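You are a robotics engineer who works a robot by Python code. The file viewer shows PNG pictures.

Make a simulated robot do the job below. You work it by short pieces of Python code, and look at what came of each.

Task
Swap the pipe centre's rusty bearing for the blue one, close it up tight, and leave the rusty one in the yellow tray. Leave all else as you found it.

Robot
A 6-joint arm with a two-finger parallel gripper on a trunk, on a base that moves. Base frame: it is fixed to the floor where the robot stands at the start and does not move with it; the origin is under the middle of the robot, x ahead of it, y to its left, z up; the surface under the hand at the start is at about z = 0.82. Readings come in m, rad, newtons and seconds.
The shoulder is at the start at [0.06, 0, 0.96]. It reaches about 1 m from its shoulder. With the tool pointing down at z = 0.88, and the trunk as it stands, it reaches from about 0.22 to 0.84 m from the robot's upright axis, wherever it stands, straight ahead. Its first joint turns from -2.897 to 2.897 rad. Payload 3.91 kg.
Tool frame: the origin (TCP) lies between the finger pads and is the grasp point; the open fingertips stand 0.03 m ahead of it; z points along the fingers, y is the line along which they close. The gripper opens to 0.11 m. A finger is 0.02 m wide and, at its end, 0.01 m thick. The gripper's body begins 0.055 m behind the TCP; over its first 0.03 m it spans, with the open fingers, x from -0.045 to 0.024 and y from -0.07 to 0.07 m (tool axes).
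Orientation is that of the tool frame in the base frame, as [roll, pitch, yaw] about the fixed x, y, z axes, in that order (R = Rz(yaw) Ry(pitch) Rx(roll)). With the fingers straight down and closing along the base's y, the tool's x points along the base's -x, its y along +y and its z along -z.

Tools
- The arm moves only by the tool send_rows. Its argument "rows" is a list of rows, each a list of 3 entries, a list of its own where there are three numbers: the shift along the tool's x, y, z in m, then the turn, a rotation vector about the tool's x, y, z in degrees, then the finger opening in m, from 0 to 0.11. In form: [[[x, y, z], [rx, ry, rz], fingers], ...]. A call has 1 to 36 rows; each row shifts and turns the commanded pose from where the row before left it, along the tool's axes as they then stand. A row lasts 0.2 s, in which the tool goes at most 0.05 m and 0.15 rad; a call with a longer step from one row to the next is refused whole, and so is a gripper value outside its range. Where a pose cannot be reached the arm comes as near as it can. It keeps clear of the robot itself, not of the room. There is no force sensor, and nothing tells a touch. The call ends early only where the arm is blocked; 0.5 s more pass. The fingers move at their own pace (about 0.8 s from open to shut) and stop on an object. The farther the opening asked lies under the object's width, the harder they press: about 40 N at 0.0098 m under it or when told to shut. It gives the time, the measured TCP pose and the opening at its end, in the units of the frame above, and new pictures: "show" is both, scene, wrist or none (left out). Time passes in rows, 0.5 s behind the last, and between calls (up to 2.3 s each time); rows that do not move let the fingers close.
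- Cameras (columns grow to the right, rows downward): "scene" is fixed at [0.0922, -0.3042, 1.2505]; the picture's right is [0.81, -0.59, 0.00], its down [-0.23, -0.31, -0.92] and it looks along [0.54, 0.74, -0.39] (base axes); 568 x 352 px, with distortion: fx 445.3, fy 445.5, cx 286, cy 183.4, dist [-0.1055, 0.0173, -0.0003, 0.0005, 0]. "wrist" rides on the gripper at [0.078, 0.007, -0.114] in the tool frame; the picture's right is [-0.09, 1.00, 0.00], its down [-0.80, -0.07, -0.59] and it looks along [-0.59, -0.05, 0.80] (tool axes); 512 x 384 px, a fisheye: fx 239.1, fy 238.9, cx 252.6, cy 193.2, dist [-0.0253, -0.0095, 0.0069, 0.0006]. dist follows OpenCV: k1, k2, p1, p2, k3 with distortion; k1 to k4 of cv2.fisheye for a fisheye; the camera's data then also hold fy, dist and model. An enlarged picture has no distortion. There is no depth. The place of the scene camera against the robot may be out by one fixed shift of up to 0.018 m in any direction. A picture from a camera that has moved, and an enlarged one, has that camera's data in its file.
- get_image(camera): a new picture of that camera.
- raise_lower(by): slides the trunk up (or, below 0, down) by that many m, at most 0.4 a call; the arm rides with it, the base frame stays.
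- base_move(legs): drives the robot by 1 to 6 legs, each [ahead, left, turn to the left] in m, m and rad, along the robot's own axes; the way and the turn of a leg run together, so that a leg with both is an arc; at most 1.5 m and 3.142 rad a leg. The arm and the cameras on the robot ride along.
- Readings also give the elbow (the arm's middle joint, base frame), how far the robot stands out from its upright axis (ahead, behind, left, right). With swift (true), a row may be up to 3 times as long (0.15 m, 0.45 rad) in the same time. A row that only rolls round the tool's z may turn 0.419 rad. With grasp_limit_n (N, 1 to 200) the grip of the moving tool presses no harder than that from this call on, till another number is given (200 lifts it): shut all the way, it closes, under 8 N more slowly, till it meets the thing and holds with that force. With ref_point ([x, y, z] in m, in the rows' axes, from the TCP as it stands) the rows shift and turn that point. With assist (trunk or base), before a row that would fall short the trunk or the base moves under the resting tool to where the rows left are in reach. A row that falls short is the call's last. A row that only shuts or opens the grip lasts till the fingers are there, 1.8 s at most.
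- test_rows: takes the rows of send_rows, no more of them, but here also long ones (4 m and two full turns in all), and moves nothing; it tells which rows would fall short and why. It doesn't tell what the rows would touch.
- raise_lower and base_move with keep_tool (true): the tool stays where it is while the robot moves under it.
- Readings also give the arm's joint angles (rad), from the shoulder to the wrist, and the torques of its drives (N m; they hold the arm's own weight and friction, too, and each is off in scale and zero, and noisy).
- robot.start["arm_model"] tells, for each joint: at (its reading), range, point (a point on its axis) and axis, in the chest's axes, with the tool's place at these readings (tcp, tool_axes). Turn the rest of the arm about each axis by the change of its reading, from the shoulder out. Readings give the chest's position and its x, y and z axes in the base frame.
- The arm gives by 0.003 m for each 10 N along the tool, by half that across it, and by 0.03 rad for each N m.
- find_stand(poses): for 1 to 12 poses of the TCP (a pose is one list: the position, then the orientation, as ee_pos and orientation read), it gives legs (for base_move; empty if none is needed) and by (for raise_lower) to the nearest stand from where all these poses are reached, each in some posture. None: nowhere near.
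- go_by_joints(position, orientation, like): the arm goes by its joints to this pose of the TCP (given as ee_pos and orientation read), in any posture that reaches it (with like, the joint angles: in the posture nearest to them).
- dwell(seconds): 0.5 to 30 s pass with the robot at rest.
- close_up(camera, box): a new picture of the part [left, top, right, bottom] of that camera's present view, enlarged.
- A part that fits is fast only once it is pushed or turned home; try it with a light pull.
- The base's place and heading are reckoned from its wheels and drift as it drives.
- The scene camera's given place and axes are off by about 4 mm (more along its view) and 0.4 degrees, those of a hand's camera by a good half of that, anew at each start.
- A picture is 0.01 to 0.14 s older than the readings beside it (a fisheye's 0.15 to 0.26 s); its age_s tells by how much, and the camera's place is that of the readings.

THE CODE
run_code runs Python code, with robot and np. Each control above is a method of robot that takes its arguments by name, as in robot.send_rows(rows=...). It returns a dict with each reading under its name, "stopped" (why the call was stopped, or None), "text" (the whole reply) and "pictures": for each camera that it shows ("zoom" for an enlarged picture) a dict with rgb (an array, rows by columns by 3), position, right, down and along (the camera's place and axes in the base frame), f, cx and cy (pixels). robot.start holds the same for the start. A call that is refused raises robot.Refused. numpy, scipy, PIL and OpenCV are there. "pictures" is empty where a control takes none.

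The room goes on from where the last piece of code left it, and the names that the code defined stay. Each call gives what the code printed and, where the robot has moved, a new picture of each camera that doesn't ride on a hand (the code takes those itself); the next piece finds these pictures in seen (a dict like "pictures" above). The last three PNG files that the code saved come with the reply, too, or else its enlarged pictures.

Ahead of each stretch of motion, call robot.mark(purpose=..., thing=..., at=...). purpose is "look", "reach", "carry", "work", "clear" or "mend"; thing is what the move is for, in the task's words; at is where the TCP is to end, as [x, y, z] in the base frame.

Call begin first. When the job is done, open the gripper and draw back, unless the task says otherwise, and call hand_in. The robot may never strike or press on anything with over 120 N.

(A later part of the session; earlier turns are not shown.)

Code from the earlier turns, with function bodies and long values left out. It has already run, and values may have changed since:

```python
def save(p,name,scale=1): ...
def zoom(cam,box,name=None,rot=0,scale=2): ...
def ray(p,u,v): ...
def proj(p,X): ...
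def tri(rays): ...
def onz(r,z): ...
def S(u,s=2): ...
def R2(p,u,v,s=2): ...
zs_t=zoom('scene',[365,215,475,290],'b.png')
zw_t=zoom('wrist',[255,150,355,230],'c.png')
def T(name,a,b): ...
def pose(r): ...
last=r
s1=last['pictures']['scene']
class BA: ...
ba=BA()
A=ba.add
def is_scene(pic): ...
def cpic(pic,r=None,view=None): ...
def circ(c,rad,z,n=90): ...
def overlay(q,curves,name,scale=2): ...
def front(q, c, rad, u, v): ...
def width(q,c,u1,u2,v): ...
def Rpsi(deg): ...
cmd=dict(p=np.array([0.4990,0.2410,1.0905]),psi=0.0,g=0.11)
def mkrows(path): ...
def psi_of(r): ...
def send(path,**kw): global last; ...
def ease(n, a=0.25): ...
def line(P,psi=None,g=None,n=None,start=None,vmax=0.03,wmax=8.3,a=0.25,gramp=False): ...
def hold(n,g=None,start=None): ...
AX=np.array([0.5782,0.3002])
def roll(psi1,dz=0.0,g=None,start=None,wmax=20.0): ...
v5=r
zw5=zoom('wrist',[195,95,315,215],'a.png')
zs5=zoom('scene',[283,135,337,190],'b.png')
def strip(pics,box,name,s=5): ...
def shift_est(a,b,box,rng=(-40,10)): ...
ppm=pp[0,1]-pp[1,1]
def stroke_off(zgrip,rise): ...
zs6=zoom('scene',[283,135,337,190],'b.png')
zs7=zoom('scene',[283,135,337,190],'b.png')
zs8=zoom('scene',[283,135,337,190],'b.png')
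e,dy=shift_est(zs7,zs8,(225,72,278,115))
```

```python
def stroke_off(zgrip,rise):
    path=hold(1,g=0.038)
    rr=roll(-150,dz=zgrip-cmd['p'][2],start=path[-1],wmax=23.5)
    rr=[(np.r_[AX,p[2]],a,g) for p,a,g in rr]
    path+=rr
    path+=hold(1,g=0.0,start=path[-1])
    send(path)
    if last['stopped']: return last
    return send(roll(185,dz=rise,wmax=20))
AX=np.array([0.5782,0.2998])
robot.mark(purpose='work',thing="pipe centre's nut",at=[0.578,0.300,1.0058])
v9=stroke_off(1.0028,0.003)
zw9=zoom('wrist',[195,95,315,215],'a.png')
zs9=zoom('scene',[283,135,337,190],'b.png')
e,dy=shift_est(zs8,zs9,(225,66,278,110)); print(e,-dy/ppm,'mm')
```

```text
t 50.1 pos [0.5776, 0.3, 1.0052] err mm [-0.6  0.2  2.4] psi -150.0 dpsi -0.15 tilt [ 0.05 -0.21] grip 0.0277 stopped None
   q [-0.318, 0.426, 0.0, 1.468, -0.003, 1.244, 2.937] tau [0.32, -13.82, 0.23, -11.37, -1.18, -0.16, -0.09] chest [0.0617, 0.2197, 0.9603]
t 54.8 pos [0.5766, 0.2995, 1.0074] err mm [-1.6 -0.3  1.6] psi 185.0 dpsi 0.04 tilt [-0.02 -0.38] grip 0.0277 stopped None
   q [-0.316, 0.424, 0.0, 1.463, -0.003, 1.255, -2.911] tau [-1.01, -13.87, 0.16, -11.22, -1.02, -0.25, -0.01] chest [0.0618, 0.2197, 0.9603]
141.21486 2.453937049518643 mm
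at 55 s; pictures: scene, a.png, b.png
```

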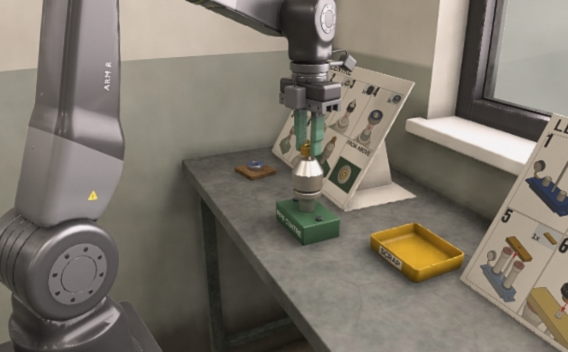

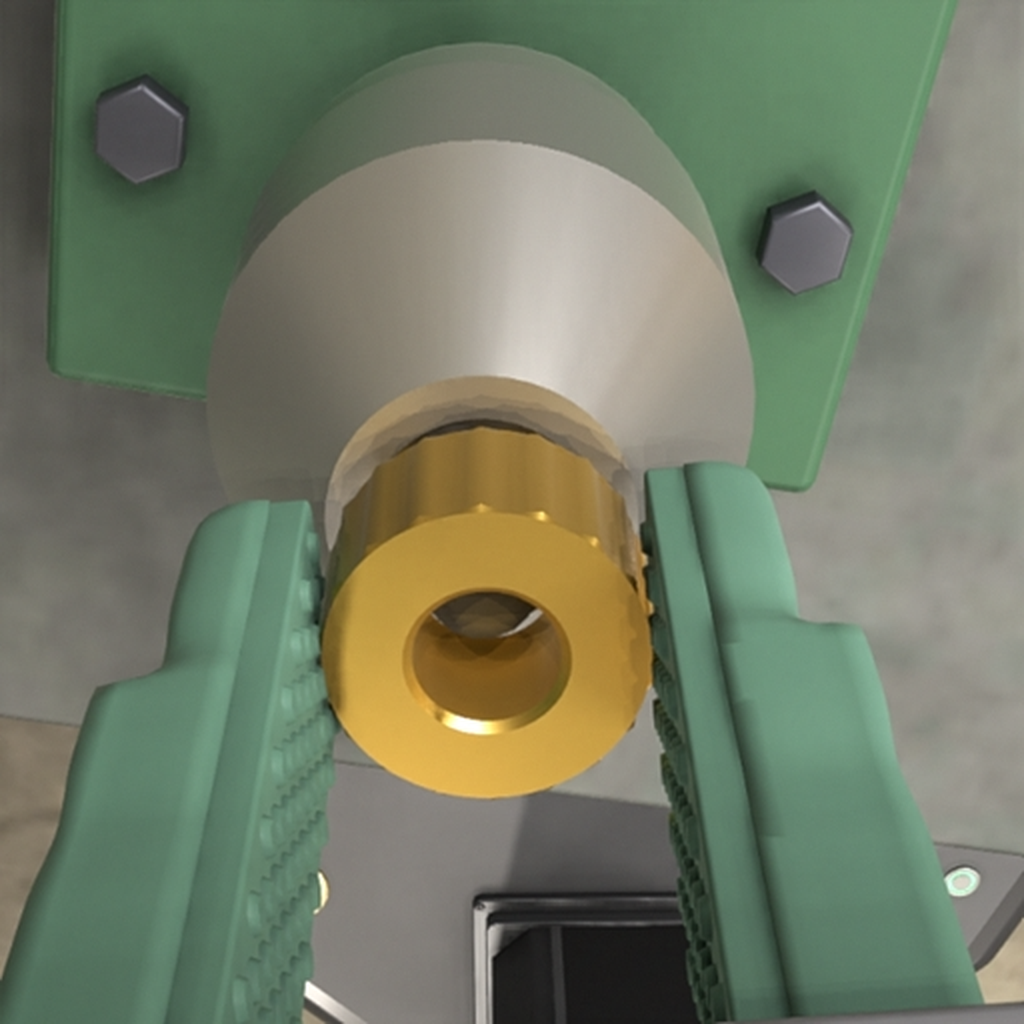

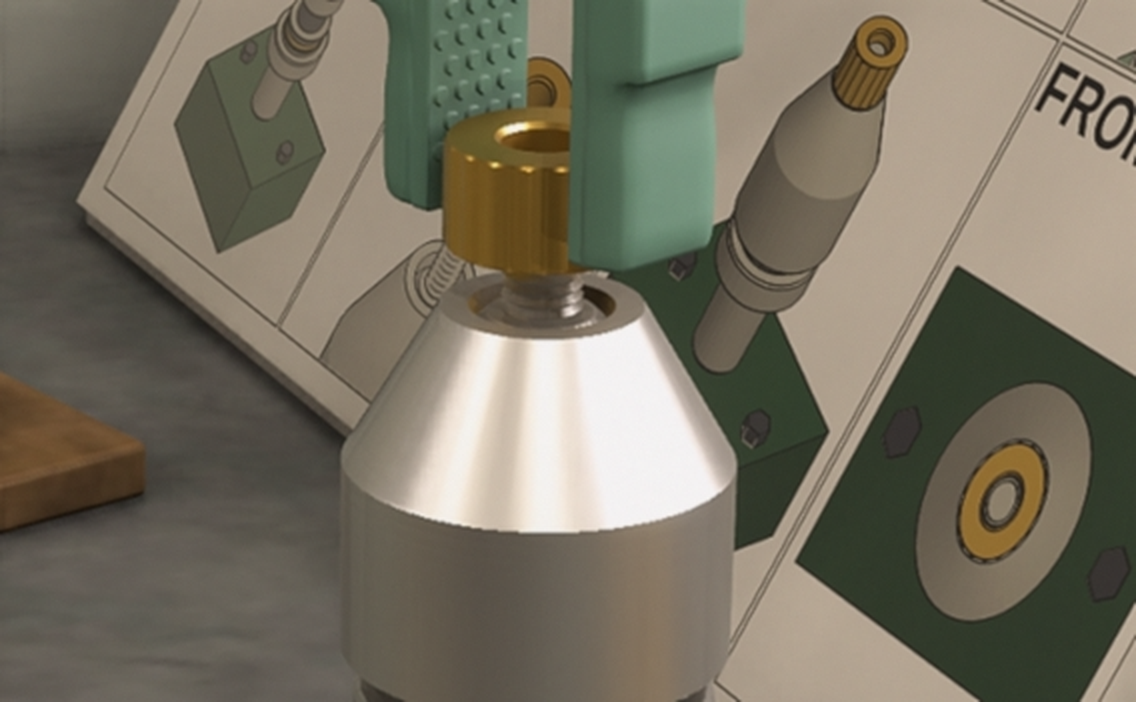

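```python
robot.mark(purpose='carry',thing="pipe centre's nut",at=[0.578,0.300,1.022])
v10=send(line(np.r_[AX,1.022],n=5))
zw10=zoom('wrist',[195,95,315,215],'a.png')
zs10=zoom('scene',[283,128,337,183],'b.png')
```

```text
t 56.0 pos [0.5775, 0.2992, 1.0238] err mm [-0.7 -0.6  1.8] psi 185.0 dpsi -0.02 tilt [-0.02 -0.38] grip 0.0277 stopped None
   q [-0.316, 0.41, 0.0, 1.433, -0.003, 1.3, -2.911] tau [-0.93, -14.23, 0.52, -11.82, -1.16, -0.04, 0.01] chest [0.0617, 0.2197, 0.9603]
at 56 s; pictures: scene, a.png, b.png
```

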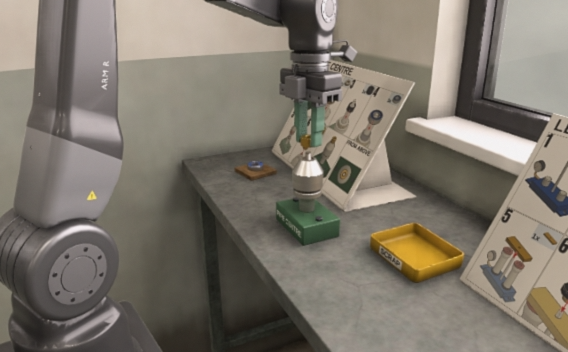

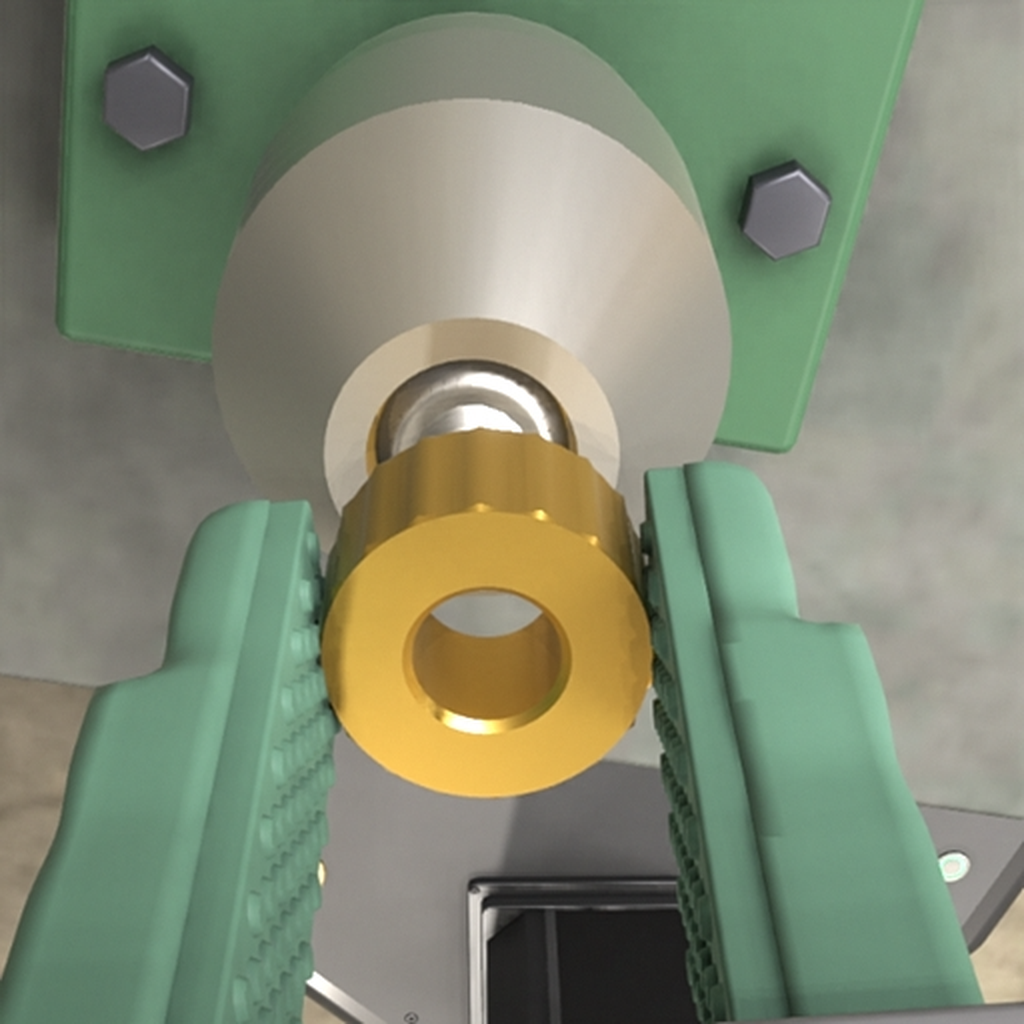

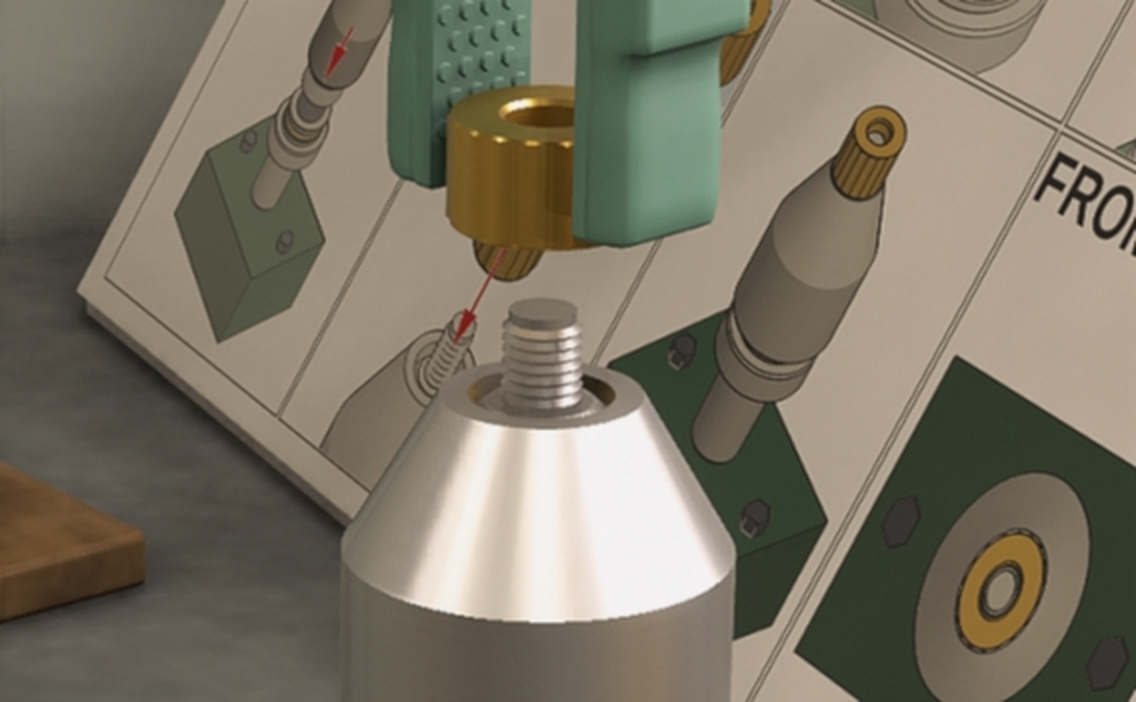

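```python
ba.view('v10',v10); A('bolt2','v10',zw10,148,103); A('bolt','v10',zw10,785,214)
ba.view('v5',v5); A('bolt2','v5',zw5,136,152); A('bolt','v5',zw5,824,245); A('bnrt','v5',zw5,836,494,5); A('bnlt','v5',zw5,52,401,5)
ba.solve()
q=cpic(zs10); C=ba.pts['nut'].copy()
print('nut bottom',front(q,C,0.014,545,249),'nut top',front(q,C,0.014,545,143),'stud top',front(q,C,0.005,543,319),'cone top',front(q,C,0.015,543,429), 'stud',width(q,C,502,583,360))
def bez(P0,P1,P2,P3,psi=None,g=None,n=None,start=None,vmax=0.035,wmax=8.3,a=0.22,psi_span=(0,1)):
    p0,ps0,g0=start if start is not None else (cmd['p'],cmd['psi'],cmd['g'])
    psi=ps0 if psi is None else psi; g=g0 if g is None else g
    P=[np.array(x,float) for x in (P0,P1,P2,P3)]
    t=np.linspace(0,1,400)[:,None]; Cv=(1-t)**3*P[0]+3*(1-t)**2*t*P[1]+3*(1-t)*t**2*P[2]+t**3*P[3]
    L=np.r_[0,np.cumsum(np.linalg.norm(np.diff(Cv,axis=0),axis=1))]
    n=n or 2
    while True:
        s=ease(n,a); pts=np.stack([np.interp(s*L[-1],L,Cv[:,k]) for k in range(3)],1)
        tt=ease(n,0.1); u=np.clip((tt-psi_span[0])/(psi_span[1]-psi_span[0]),0,1); ps=ps0+u*(psi-ps0)
        if np.diff(np.r_[0,s]).max()*L[-1]<=vmax and np.abs(np.diff(np.r_[ps0,ps])).max()<=wmax: break
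        n+=1
    return [(pts[i],ps[i],g) for i in range(n)]
NP=np.array([0.53,0.15])
path=bez(cmd['p'],[0.56,0.22,1.04],np.r_[NP,1.02],np.r_[NP,0.866],psi=51)
print(len(path)); print(np.array([p for p,_,_ in path])); print(robot.test_rows(rows=mkrows(path))['text'])
```

```text
rms 0.87 scene [-0.0003  0.0008 -0.0067 -0.0034  0.002   0.0043] he [ 0.0036 -0.0001 -0.0024 -0.0041 -0.0025  0.0033] b0 [ 0.0011  0.002  -0.001 ] fg [-0.0003  0.0007  0.0013]
nut [0.577  0.3    0.9793] +- [0.3 0.3 1.3]
bolt [0.5694 0.2544 0.8621] +- [0.4 0.4 1.5]
bolt2 [0.585  0.3462 0.8635] +- [0.4 0.4 1.5]
bnrt [0.5296 0.2489 0.8561] +- [0.6 0.6 1.6]
bnrb [0.5291 0.2489 0.8197] +- [0.8 0.7 1.8]
bnlt [0.5485 0.3642 0.8574] +- [0.5 0.6 1.6]
blue [0.653  0.6086 0.8408] +- [1.5 2.3 2. ]
wnrt [0.6155 0.5696 0.8276] +- [1.5 2.3 2.1]
wnrb [0.6151 0.5692 0.8184] +- [1.5 2.3 2.2]
wnlt [0.6139 0.6486 0.8276] +- [1.7 3.1 2.4]
wfrt [0.6936 0.5712 0.8282] +- [1.9 2.5 2.3]
Stop [0.615  0.1417 0.8415] +- [0.6 0.6 1.6]
Sbot [0.6146 0.1417 0.8261] +- [0.6 0.6 1.6]
Ptop [0.6034 0.0823 0.8429] +- [1.  0.9 1.8]
  big bolt2 v5 wrist [1.8085 3.0121]
  big bolt v5 wrist [ 1.8599 -3.6666]
{'v0': array([ 0. ,  0. , -0.8, -1.1, -0.5, -0.2]), 'v1': array([-0.2, -0.3,  0.4,  0.4,  0.5,  0.5]), 'v2': array([-1.1, -0.2,  0.8,  0.1,  1.1,  1.5]), 'v3': array([ 0.8,  0.5, -0. , -0. , -0.1,  0.1]), 'v10': array([ 0.6, -1.2, -0.6, -0.9, -0.7,  1.1]), 'v5': array([-0.1,  1.1,  0.2,  0. ,  0.3, -3.4])}
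nut bottom 0.9896035937859466 nut top 1.0051701266700261 stud top 0.9760532805147 cone top 0.9629751757567282 stud (np.float64(0.011696511166000241), np.float64(7.152824986458991e-05))
18
[[0.5771 0.2951 1.023 ]
 [0.575  0.2861 1.0247]
 [0.5715 0.2728 1.0265]
 [0.5668 0.2557 1.0275]
 [0.5618 0.2388 1.0264]
 [0.5565 0.2222 1.0228]
 [0.5513 0.2066 1.0162]
 [0.5464 0.1926 1.0065]
 [0.5421 0.1808 0.994 ]
 [0.5386 0.1714 0.9794]
 [0.5358 0.1642 0.9634]
 [0.5336 0.1588 0.9466]
 [0.5321 0.155  0.9294]
 [0.531  0.1524 0.9118]
 [0.5304 0.1509 0.8942]
 [0.5301 0.1502 0.8803]
 [0.53   0.15   0.8709]
 [0.53   0.15   0.866 ]]
every row is in reach
at 56 s; pictures: scene
```

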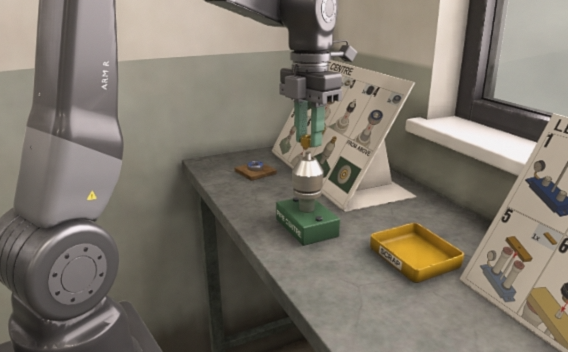

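```python
robot.mark(purpose='carry',thing="pipe centre's nut",at=[0.53,0.15,0.853])
v11=send(path)
w11=robot.get_image(camera='wrist')['pictures']['wrist']; save(w11,'a.png',2)
uv=proj(cpic(s1),np.r_[NP,0.835])[0]; print(uv)
zs11=zoom('scene',[int(uv[0]-40),int(uv[1]-30),int(uv[0]+40),int(uv[1]+25)],'b.png')
```

```text
t 60.1 pos [0.5298, 0.1494, 0.8669] err mm [-0.2 -0.6  0.9] psi 51.0 dpsi -0.09 tilt [-0.22 -0.12] grip 0.0277 stopped None
   q [0.01, 0.541, 0.0, 1.773, -0.003, 0.829, -0.895] tau [0.3, -15.17, 0.39, -7.81, -0.82, -0.15, -0.07] chest [0.0618, 0.2192, 0.9603]
[340.3506 262.3316]
at 60 s; pictures: scene, a.png, b.png
```

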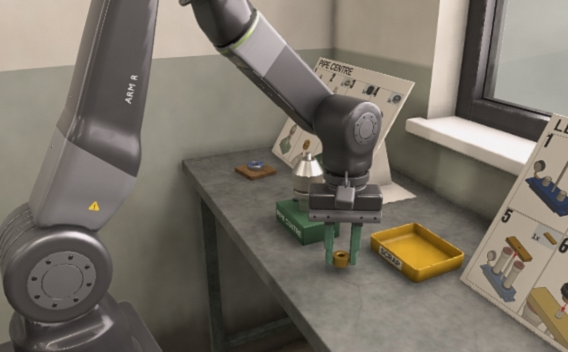

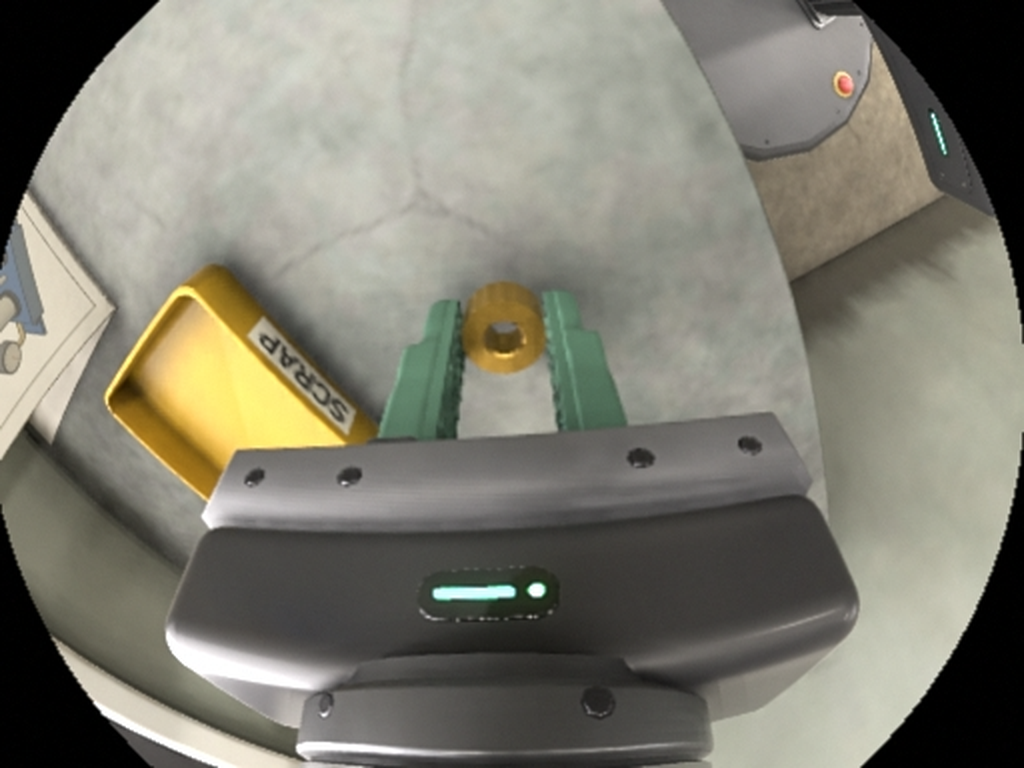

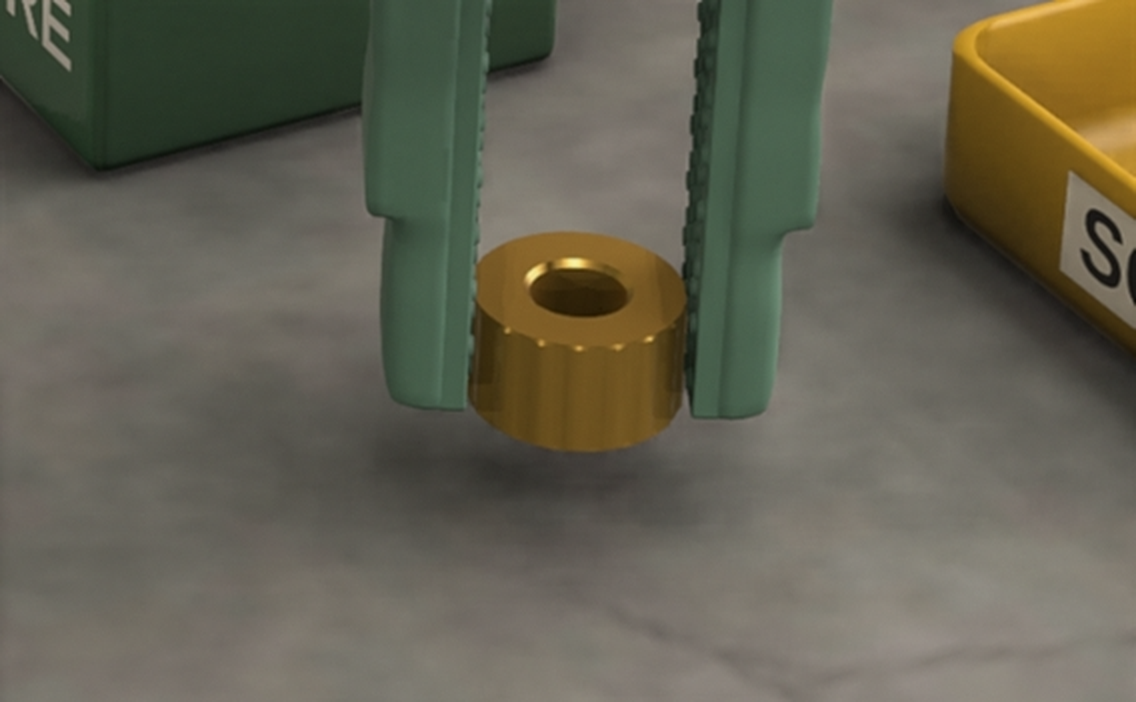

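```python
zw11=zoom('wrist',[110,145,190,225],'a.png')
ba.view('v11',v11)
A((1,1),'v11',zs11,466,410,3);A((1,-1),'v11',zs11,693,418,3)
```

```text
at 60 s; pictures: a.png
```

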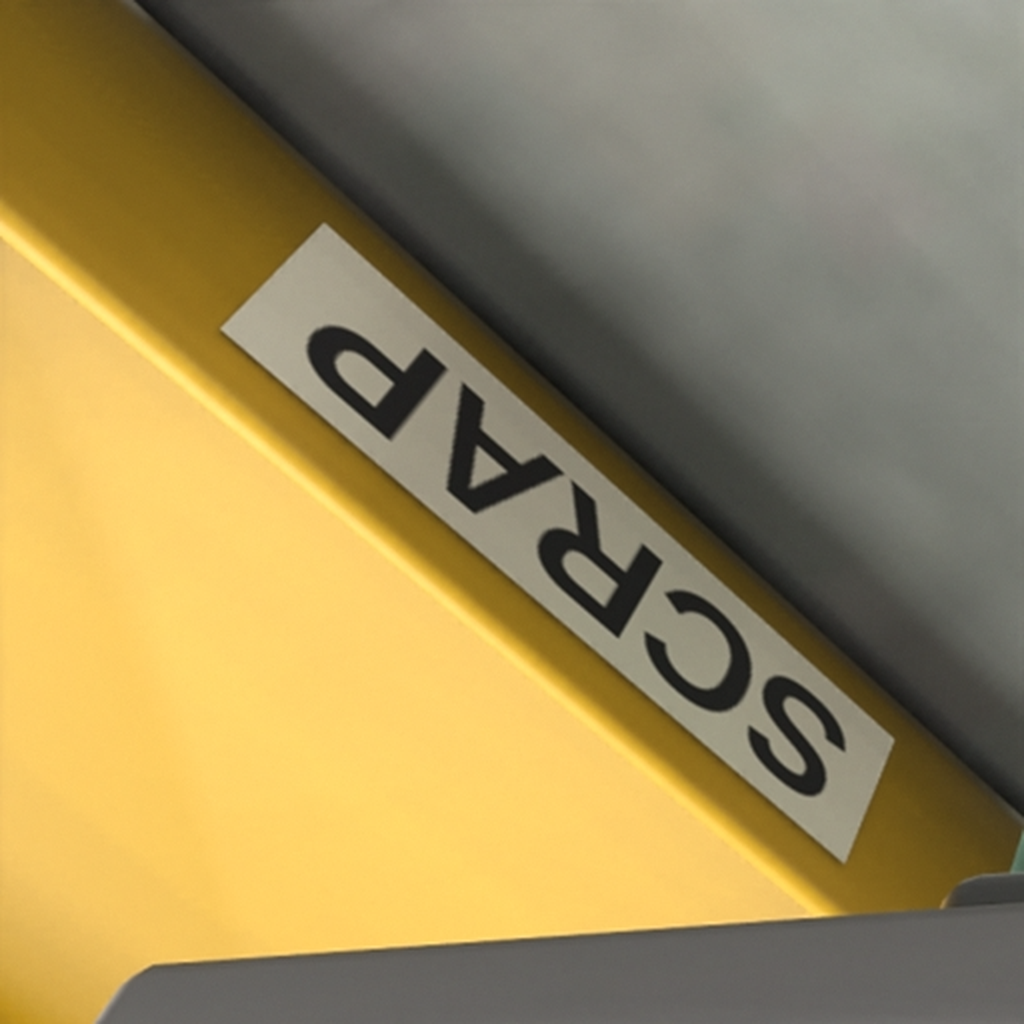

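```python
A('Ptop','v11',zw11,220,329);A('Stop','v11',zw11,846,863);A('Sbot','v11',zw11,894,740)
A('Pbot','v11',zw11,324,223);A('Pbot','v0',zw_t,347,372);A('Pbot','v1',zs_t,384,508)
import types
def res(s,x):
    s.unpack(x); out=[]
    for ob in s.obs:
        o,d=s.fix(ob['cam'],ob['o'],ob['d'],ob['view'])
        if isinstance(ob['pt'],str): X=s.pts[ob['pt']]
        else:
            p,R=s.toolpose(ob['view']); a,b=ob['pt']
            X=p+R@np.array([a*(0.01+s.fg[0]),b*(s.views[ob['view']]['w']/2+s.fg[1]),0.03+s.fg[2]])
        e=(X-o)/np.linalg.norm(X-o); a1=np.array([d[1],-d[0],0.]); a1/=np.linalg.norm(a1); a2=np.cross(d,a1)
        out+=[e@a1/ob['sig'],e@a2/ob['sig']]
    s.nob=len(out)
    out+=list(s.sc[:3]/0.011)+list(s.sc[3:]/0.006)+list(s.he[:3]/0.002)+list(s.he[3:]/0.004)+list(s.b0/[0.005,0.005,0.005])+list(s.fg/[0.0005,0.0007,0.0015])
    for k in s.views: out+=list(s.dv[k][:3]/0.0006)+list(s.dv[k][3:]/[0.002,0.002,0.005])
    return np.array(out)
BA.res=res
ba.solve()
q=cpic(zs11); p,R=ba.toolpose('v11')
print('nut bottom',front(q,p,0.014,578,451),'top',front(q,p,0.014,580,349),'tool',p)
q=cpic(zs_t)
for u,v in [(110,180),(510,72),(972,362),(535,506)]: print(onz(R2(q,u,v),0.847))
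```

```text
rms 0.74 scene [-0.0047  0.0006 -0.0056 -0.0032  0.0042 -0.0007] he [ 0.0039  0.0001 -0.0032 -0.0033 -0.0009  0.003 ] b0 [-0.0009  0.002  -0.0031] fg [-0.0002  0.0009  0.0018]
nut [0.5769 0.2996 0.9784] +- [0.3 0.3 1.3]
bolt [0.5689 0.2538 0.8607] +- [0.4 0.3 1.3]
bolt2 [0.5851 0.3463 0.8618] +- [0.4 0.4 1.4]
bnrt [0.5285 0.2485 0.855 ] +- [0.5 0.5 1.5]
bnrb [0.5279 0.2483 0.8185] +- [0.7 0.7 1.7]
bnlt [0.5485 0.3645 0.8558] +- [0.6 0.6 1.5]
blue [0.6543 0.6087 0.8395] +- [1.7 2.3 2. ]
wnrt [0.6164 0.5698 0.8262] +- [1.6 2.3 2.1]
wnrb [0.616  0.5694 0.817 ] +- [1.6 2.2 2.1]
wnlt [0.6152 0.6491 0.8262] +- [1.9 3.1 2.3]
wfrt [0.6947 0.5708 0.8268] +- [2.  2.5 2.2]
Stop [0.6136 0.1401 0.8398] +- [0.6 0.5 1.4]
Sbot [0.6132 0.1399 0.8245] +- [0.6 0.5 1.4]
Ptop [0.6015 0.0806 0.8417] +- [0.7 0.5 1.5]
Pbot [0.6021 0.0806 0.8252] +- [0.7 0.6 1.5]
  big (1, -1) v11 scene [ 0.1557 -2.6875]
{'v0': array([-0. ,  0. , -0.5, -1.2,  0.9, -4. ]), 'v1': array([-0.6, -0.5,  0.5,  0.4,  2.2, -5.6]), 'v2': array([-1. , -0.5,  0.5, -0.5,  2. ,  6.5]), 'v3': array([ 0.9,  0.3, -0.4, -0. , -0.2,  0.8]), 'v10': array([ 0.3, -1.3, -0.5, -2.2, -0.6,  3.6]), 'v5': array([ -0.4,   0.7,   0.2,   0.1,   0.7, -21.4]), 'v11': array([ 0.8,  1.2,  0.1,  0.2, -3.2, 17.7])}
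nut bottom 0.8312878954885945 top 0.8468647093683008 tool [0.5306 0.1506 0.867 ]
[0.6198 0.1675 0.847 ]
[0.7194 0.15   0.847 ]
[0.6979 0.0283 0.847 ]
[0.5968 0.0457 0.847 ]
at 60 s; pictures: none, as the robot has not moved
```

```python
robot.mark(purpose='carry',thing="pipe centre's nut",at=[0.53,0.15,0.8525])
v12=send(line(np.r_[NP,0.8525],n=4)+hold(1,start=(np.r_[NP,0.8525],51,0.0)))
zs12=zoom('scene',[300,232,380,287],'b.png')
zw12=zoom('wrist',[110,145,190,225],'a.png')
q=cpic(zs12); pp=proj(q,[np.r_[NP,0.83],np.r_[NP,0.831]]); pm=pp[0,1]-pp[1,1]
e,dy=shift_est(zs11,zs12,(245,115,335,225),rng=(20,60)); print(e,dy/pm)
```

```text
t 61.4 pos [0.5295, 0.1492, 0.8536] err mm [-0.5 -0.8  1.1] psi 51 dpsi -0.09 tilt [-0.3  -0.13] grip 0.0277 stopped None
   q [0.01, 0.569, 0.0, 1.785, -0.003, 0.789, -0.899] tau [0.06, -15.31, 0.24, -7.6, -0.76, -0.11, -0.07] chest [0.0618, 0.2192, 0.9603]
249.08533 14.247364439237096
at 61 s; pictures: scene, b.png, a.png
```

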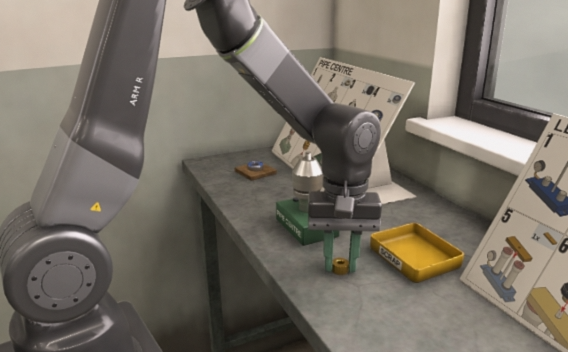

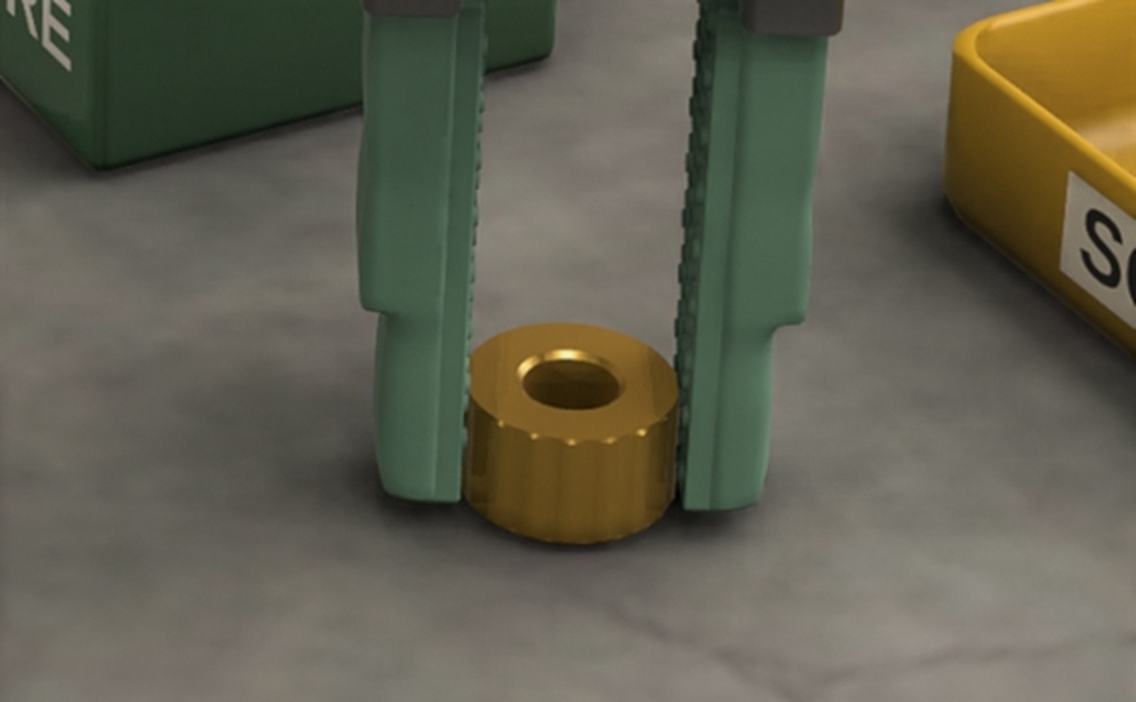

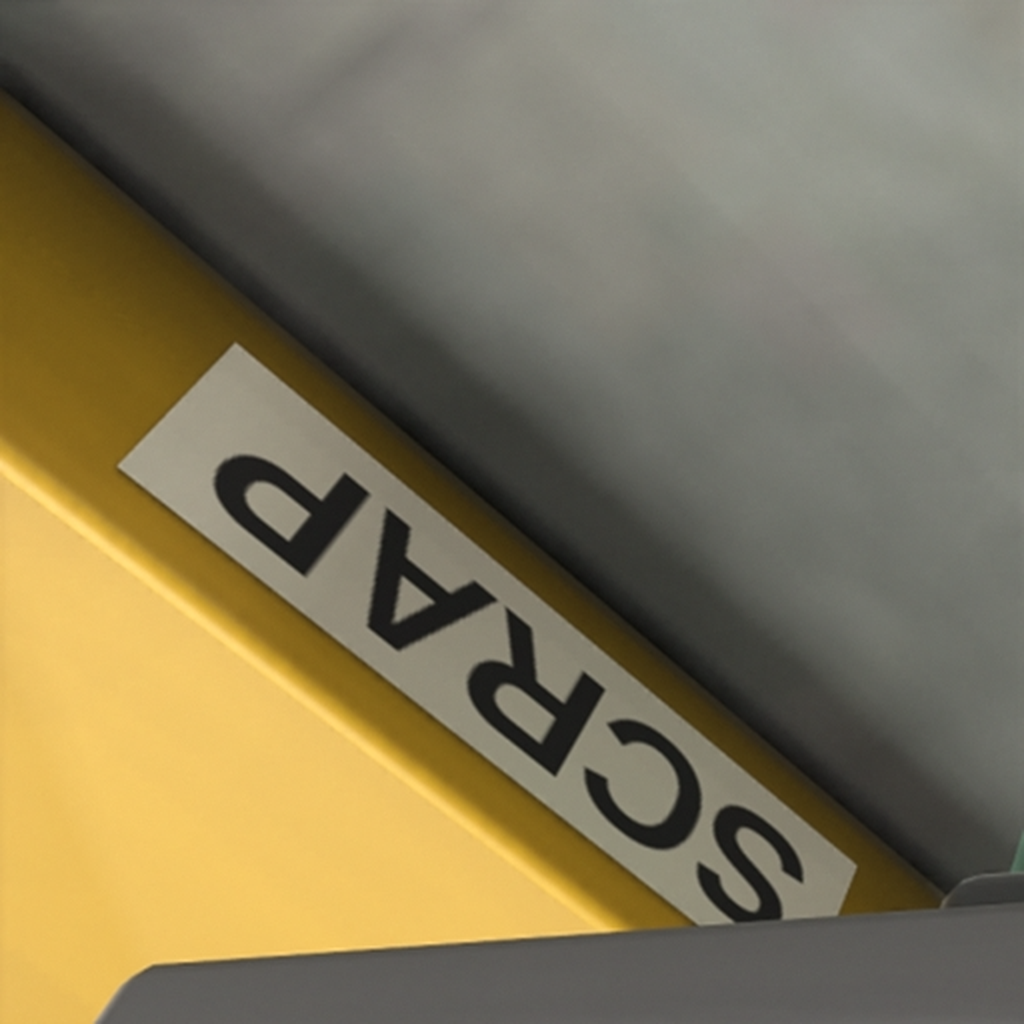

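```python
v13=send(line(np.r_[NP,0.851],n=1)+hold(1,start=(np.r_[NP,0.851],51,0.0)))
zs13=zoom('scene',[300,232,380,287],'b.png')
e,dy=shift_est(zs12,zs13,(245,165,335,270),rng=(-3,10)); print(e,dy/pm)
```

```text
t 62.1 pos [0.528, 0.1483, 0.8524] err mm [-2.  -1.7  1.4] psi 51 dpsi -0.09 tilt [-0.26 -0.08] grip 0.0277 stopped None
   q [0.01, 0.571, 0.0, 1.789, -0.003, 0.784, -0.899] tau [-0.06, -15.28, 0.24, -7.3, -0.74, -0.01, 0.02] chest [0.0618, 0.2192, 0.9603]
81.50432 1.3747456915053249
at 62 s; pictures: scene, b.png
```

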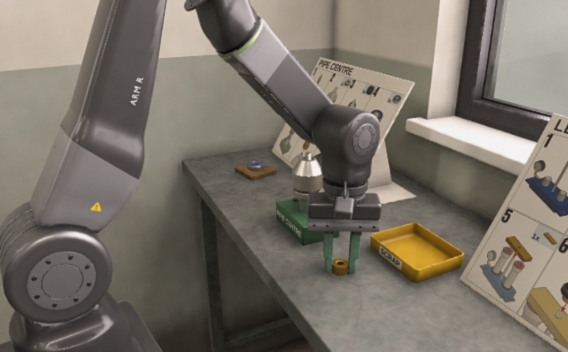

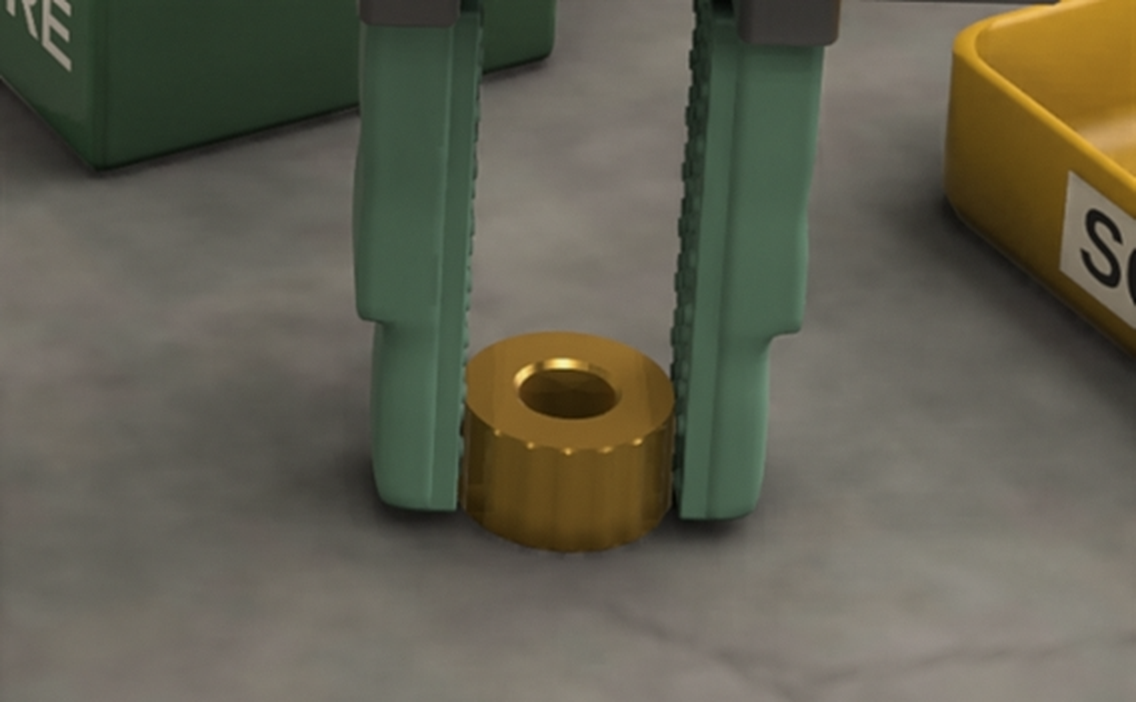

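```python
robot.mark(purpose='clear',thing="pipe centre's nut",at=[0.53,0.15,0.87])
path=hold(1,g=0.045)
send(path)
zs14=zoom('scene',[300,232,380,287],'c.png')
e,dy=shift_est(zs13,zs14,(245,170,325,275),rng=(-3,12)); print(e,'dropped',dy/pm)
path=bez(cmd['p'],np.r_[NP,1.04],np.r_[AX[0]-0.004,AX[1]-0.012,1.10],np.r_[AX,0.975],g=0.08)
path+=line(np.r_[AX,0.946],start=path[-1],n=3)
print(np.array([p for p,_,_ in path]))
```

```text
t 62.9 pos [0.528, 0.1488, 0.8528] err mm [-2.  -1.2  1.8] psi 51 dpsi -0.09 tilt [-0.3  -0.13] grip 0.0446 stopped None
   q [0.009, 0.571, 0.0, 1.787, -0.003, 0.787, -0.897] tau [-0.64, -14.97, 0.34, -7.28, -0.8, -0.03, 0.02] chest [0.0618, 0.2192, 0.9603]
81.35151 dropped -0.15622110130742237
[[0.5301 0.1502 0.862 ]
 [0.5305 0.1516 0.8852]
 [0.532  0.1563 0.9173]
 [0.5346 0.1644 0.9485]
 [0.5386 0.1767 0.9783]
 [0.544  0.1936 1.0054]
 [0.5511 0.2159 1.0276]
 [0.5602 0.2441 1.0402]
 [0.5697 0.2735 1.0335]
 [0.5757 0.2922 1.0082]
 [0.5777 0.2984 0.9859]
 [0.5782 0.2998 0.975 ]
 [0.5782 0.2998 0.966 ]
 [0.5782 0.2998 0.955 ]
 [0.5782 0.2998 0.946 ]]
at 63 s; pictures: scene, c.png
```

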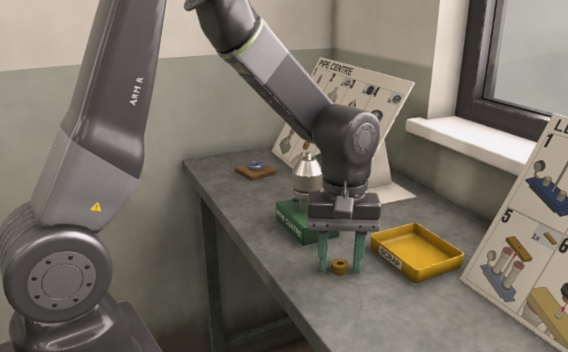

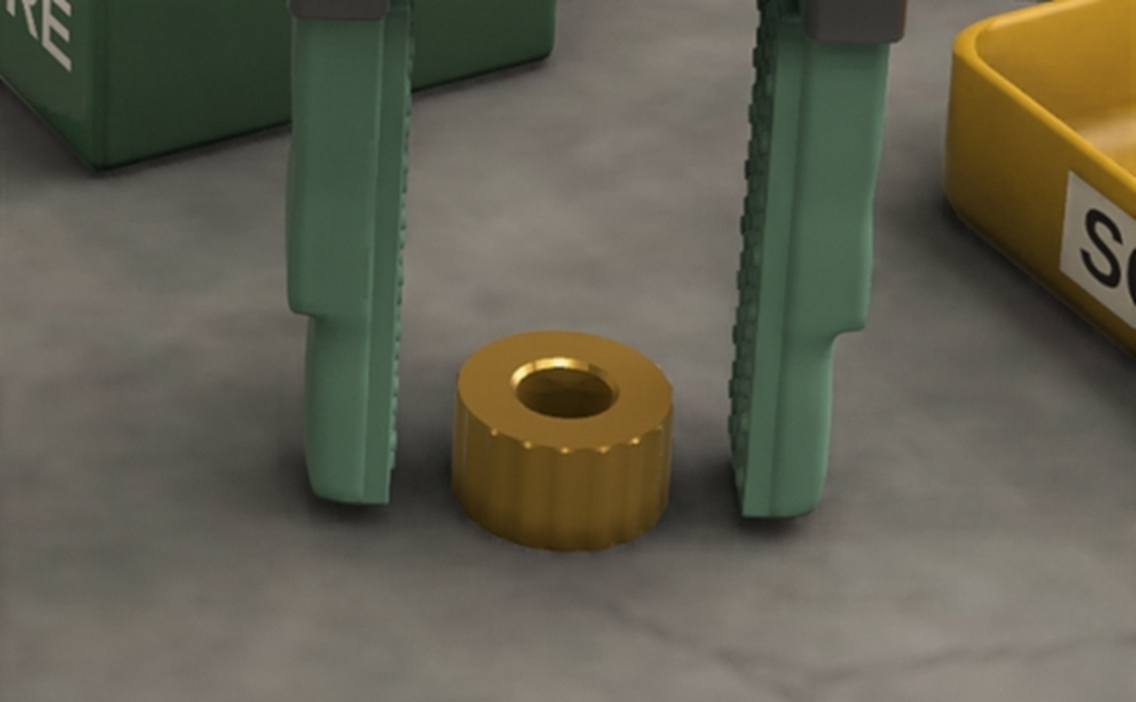

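```python
robot.mark(purpose='reach',thing="pipe centre's cone",at=[0.578,0.300,0.946])
path=bez(cmd['p'],np.r_[NP,1.04],np.r_[AX,1.12],np.r_[AX,0.946],g=0.08,a=0.25)
print(np.array([p for p,_,_ in path]))
v15=send(path+hold(1,start=path[-1]))
zs15=zoom('scene',[275,145,345,215],'b.png')
zw15=zoom('wrist',[170,90,340,240],'a.png')
```

```text
[[0.53   0.1501 0.8612]
 [0.5304 0.1513 0.8816]
 [0.5318 0.1556 0.9121]
 [0.5344 0.1637 0.9444]
 [0.5383 0.1759 0.9753]
 [0.5437 0.1926 1.0038]
 [0.5509 0.2149 1.0277]
 [0.5601 0.2435 1.0417]
 [0.5697 0.2735 1.0338]
 [0.5754 0.2911 1.0064]
 [0.5776 0.298  0.9766]
 [0.5781 0.2996 0.9562]
 [0.5782 0.2998 0.946 ]]
t 66.2 pos [0.5769, 0.2993, 0.948] err mm [-1.3 -0.5  2. ] psi 51.0 dpsi -0.09 tilt [-0.03  0.02] grip 0.0798 stopped None
   q [-0.314, 0.494, 0.0, 1.552, 0.002, 1.094, -0.576] tau [-1.24, -15.65, 0.53, -9.93, -0.95, -0.03, 0.06] chest [0.0618, 0.2197, 0.9603]
at 66 s; pictures: scene, b.png, a.png
```

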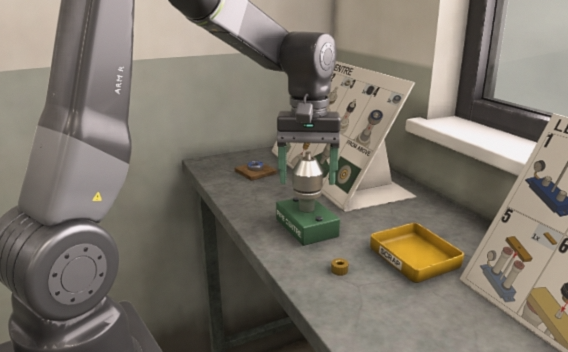

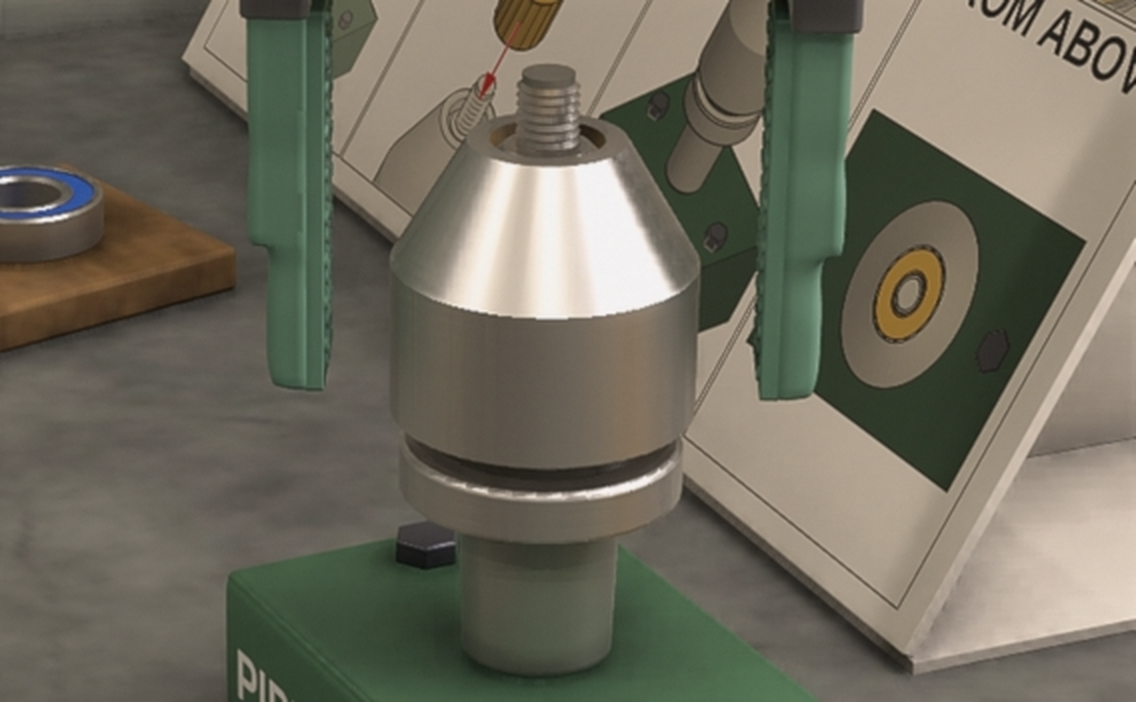

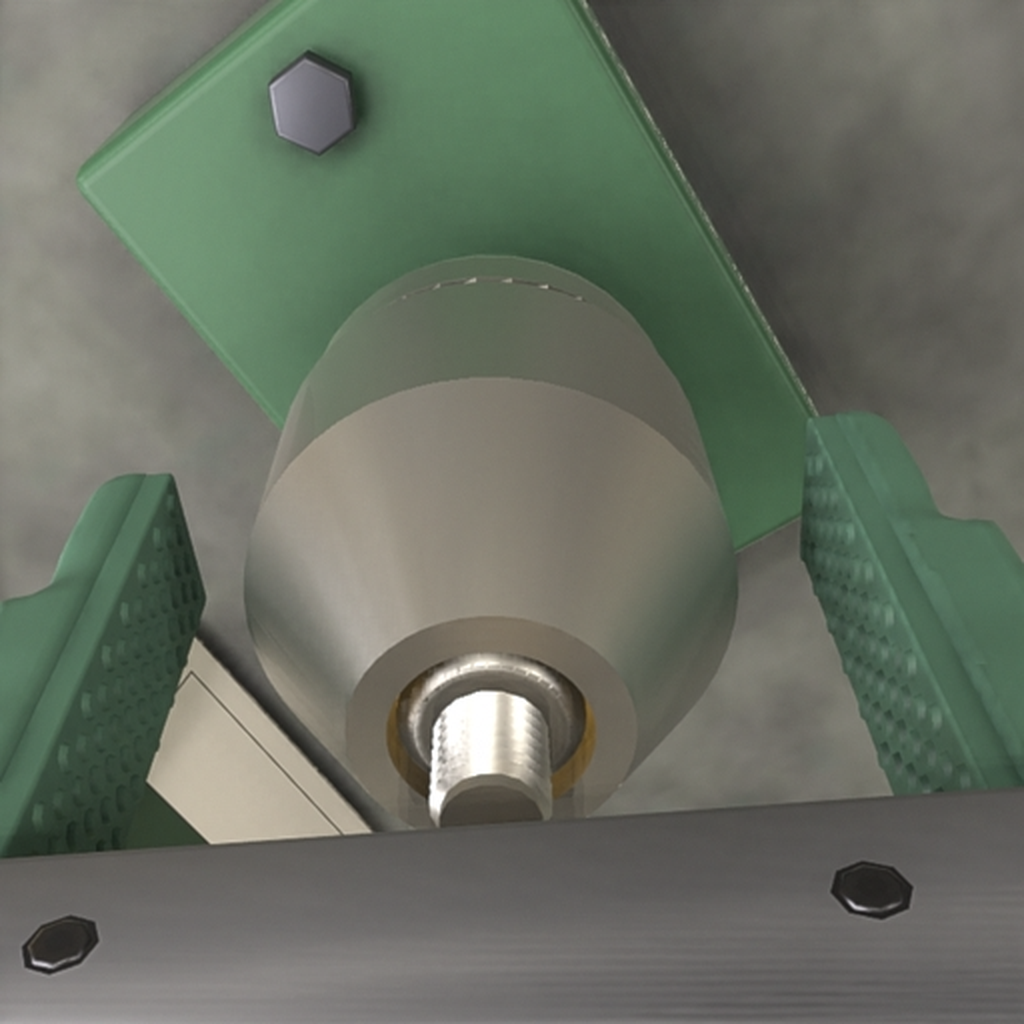

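```python
robot.mark(purpose='work',thing="pipe centre's cone",at=[0.578,0.300,1.028])
v16=send(hold(1,g=0.0))
zs16=zoom('scene',[275,145,345,215]); zw16=zoom('wrist',[170,90,340,240],'c.png')
if abs(v16['grip_width']-0.056)<0.004:
    path=line(np.r_[AX,1.028],vmax=0.011)
    v17=send(path+hold(1,start=path[-1]))
    zs17=zoom('scene',[272,110,348,215],'b.png')
    zw17=zoom('wrist',[170,70,340,240],'a.png')
```

```text
t 67.4 pos [0.5769, 0.2981, 0.9487] err mm [-1.3 -1.7  2.7] psi 51.0 dpsi -0.09 tilt [-0.1  -0.07] grip 0.0573 stopped None
   q [-0.316, 0.492, 0.0, 1.552, 0.0, 1.098, -0.574] tau [-1.05, -15.65, 0.54, -10.02, -0.74, 0.19, -0.02] chest [0.062, 0.2196, 0.9603]
t 69.7 pos [0.5782, 0.2997, 1.0294] err mm [ 0.  -0.1  1.4] psi 51.0 dpsi -0.09 tilt [-0.19  0.  ] grip 0.0573 stopped None
   q [-0.314, 0.407, 0.0, 1.421, 0.0, 1.316, -0.574] tau [-0.41, -15.97, 0.7, -13.64, -1.36, -0.03, -0.04] chest [0.0619, 0.2197, 0.9603]
at 70 s; pictures: scene, c.png, b.png, a.png
```

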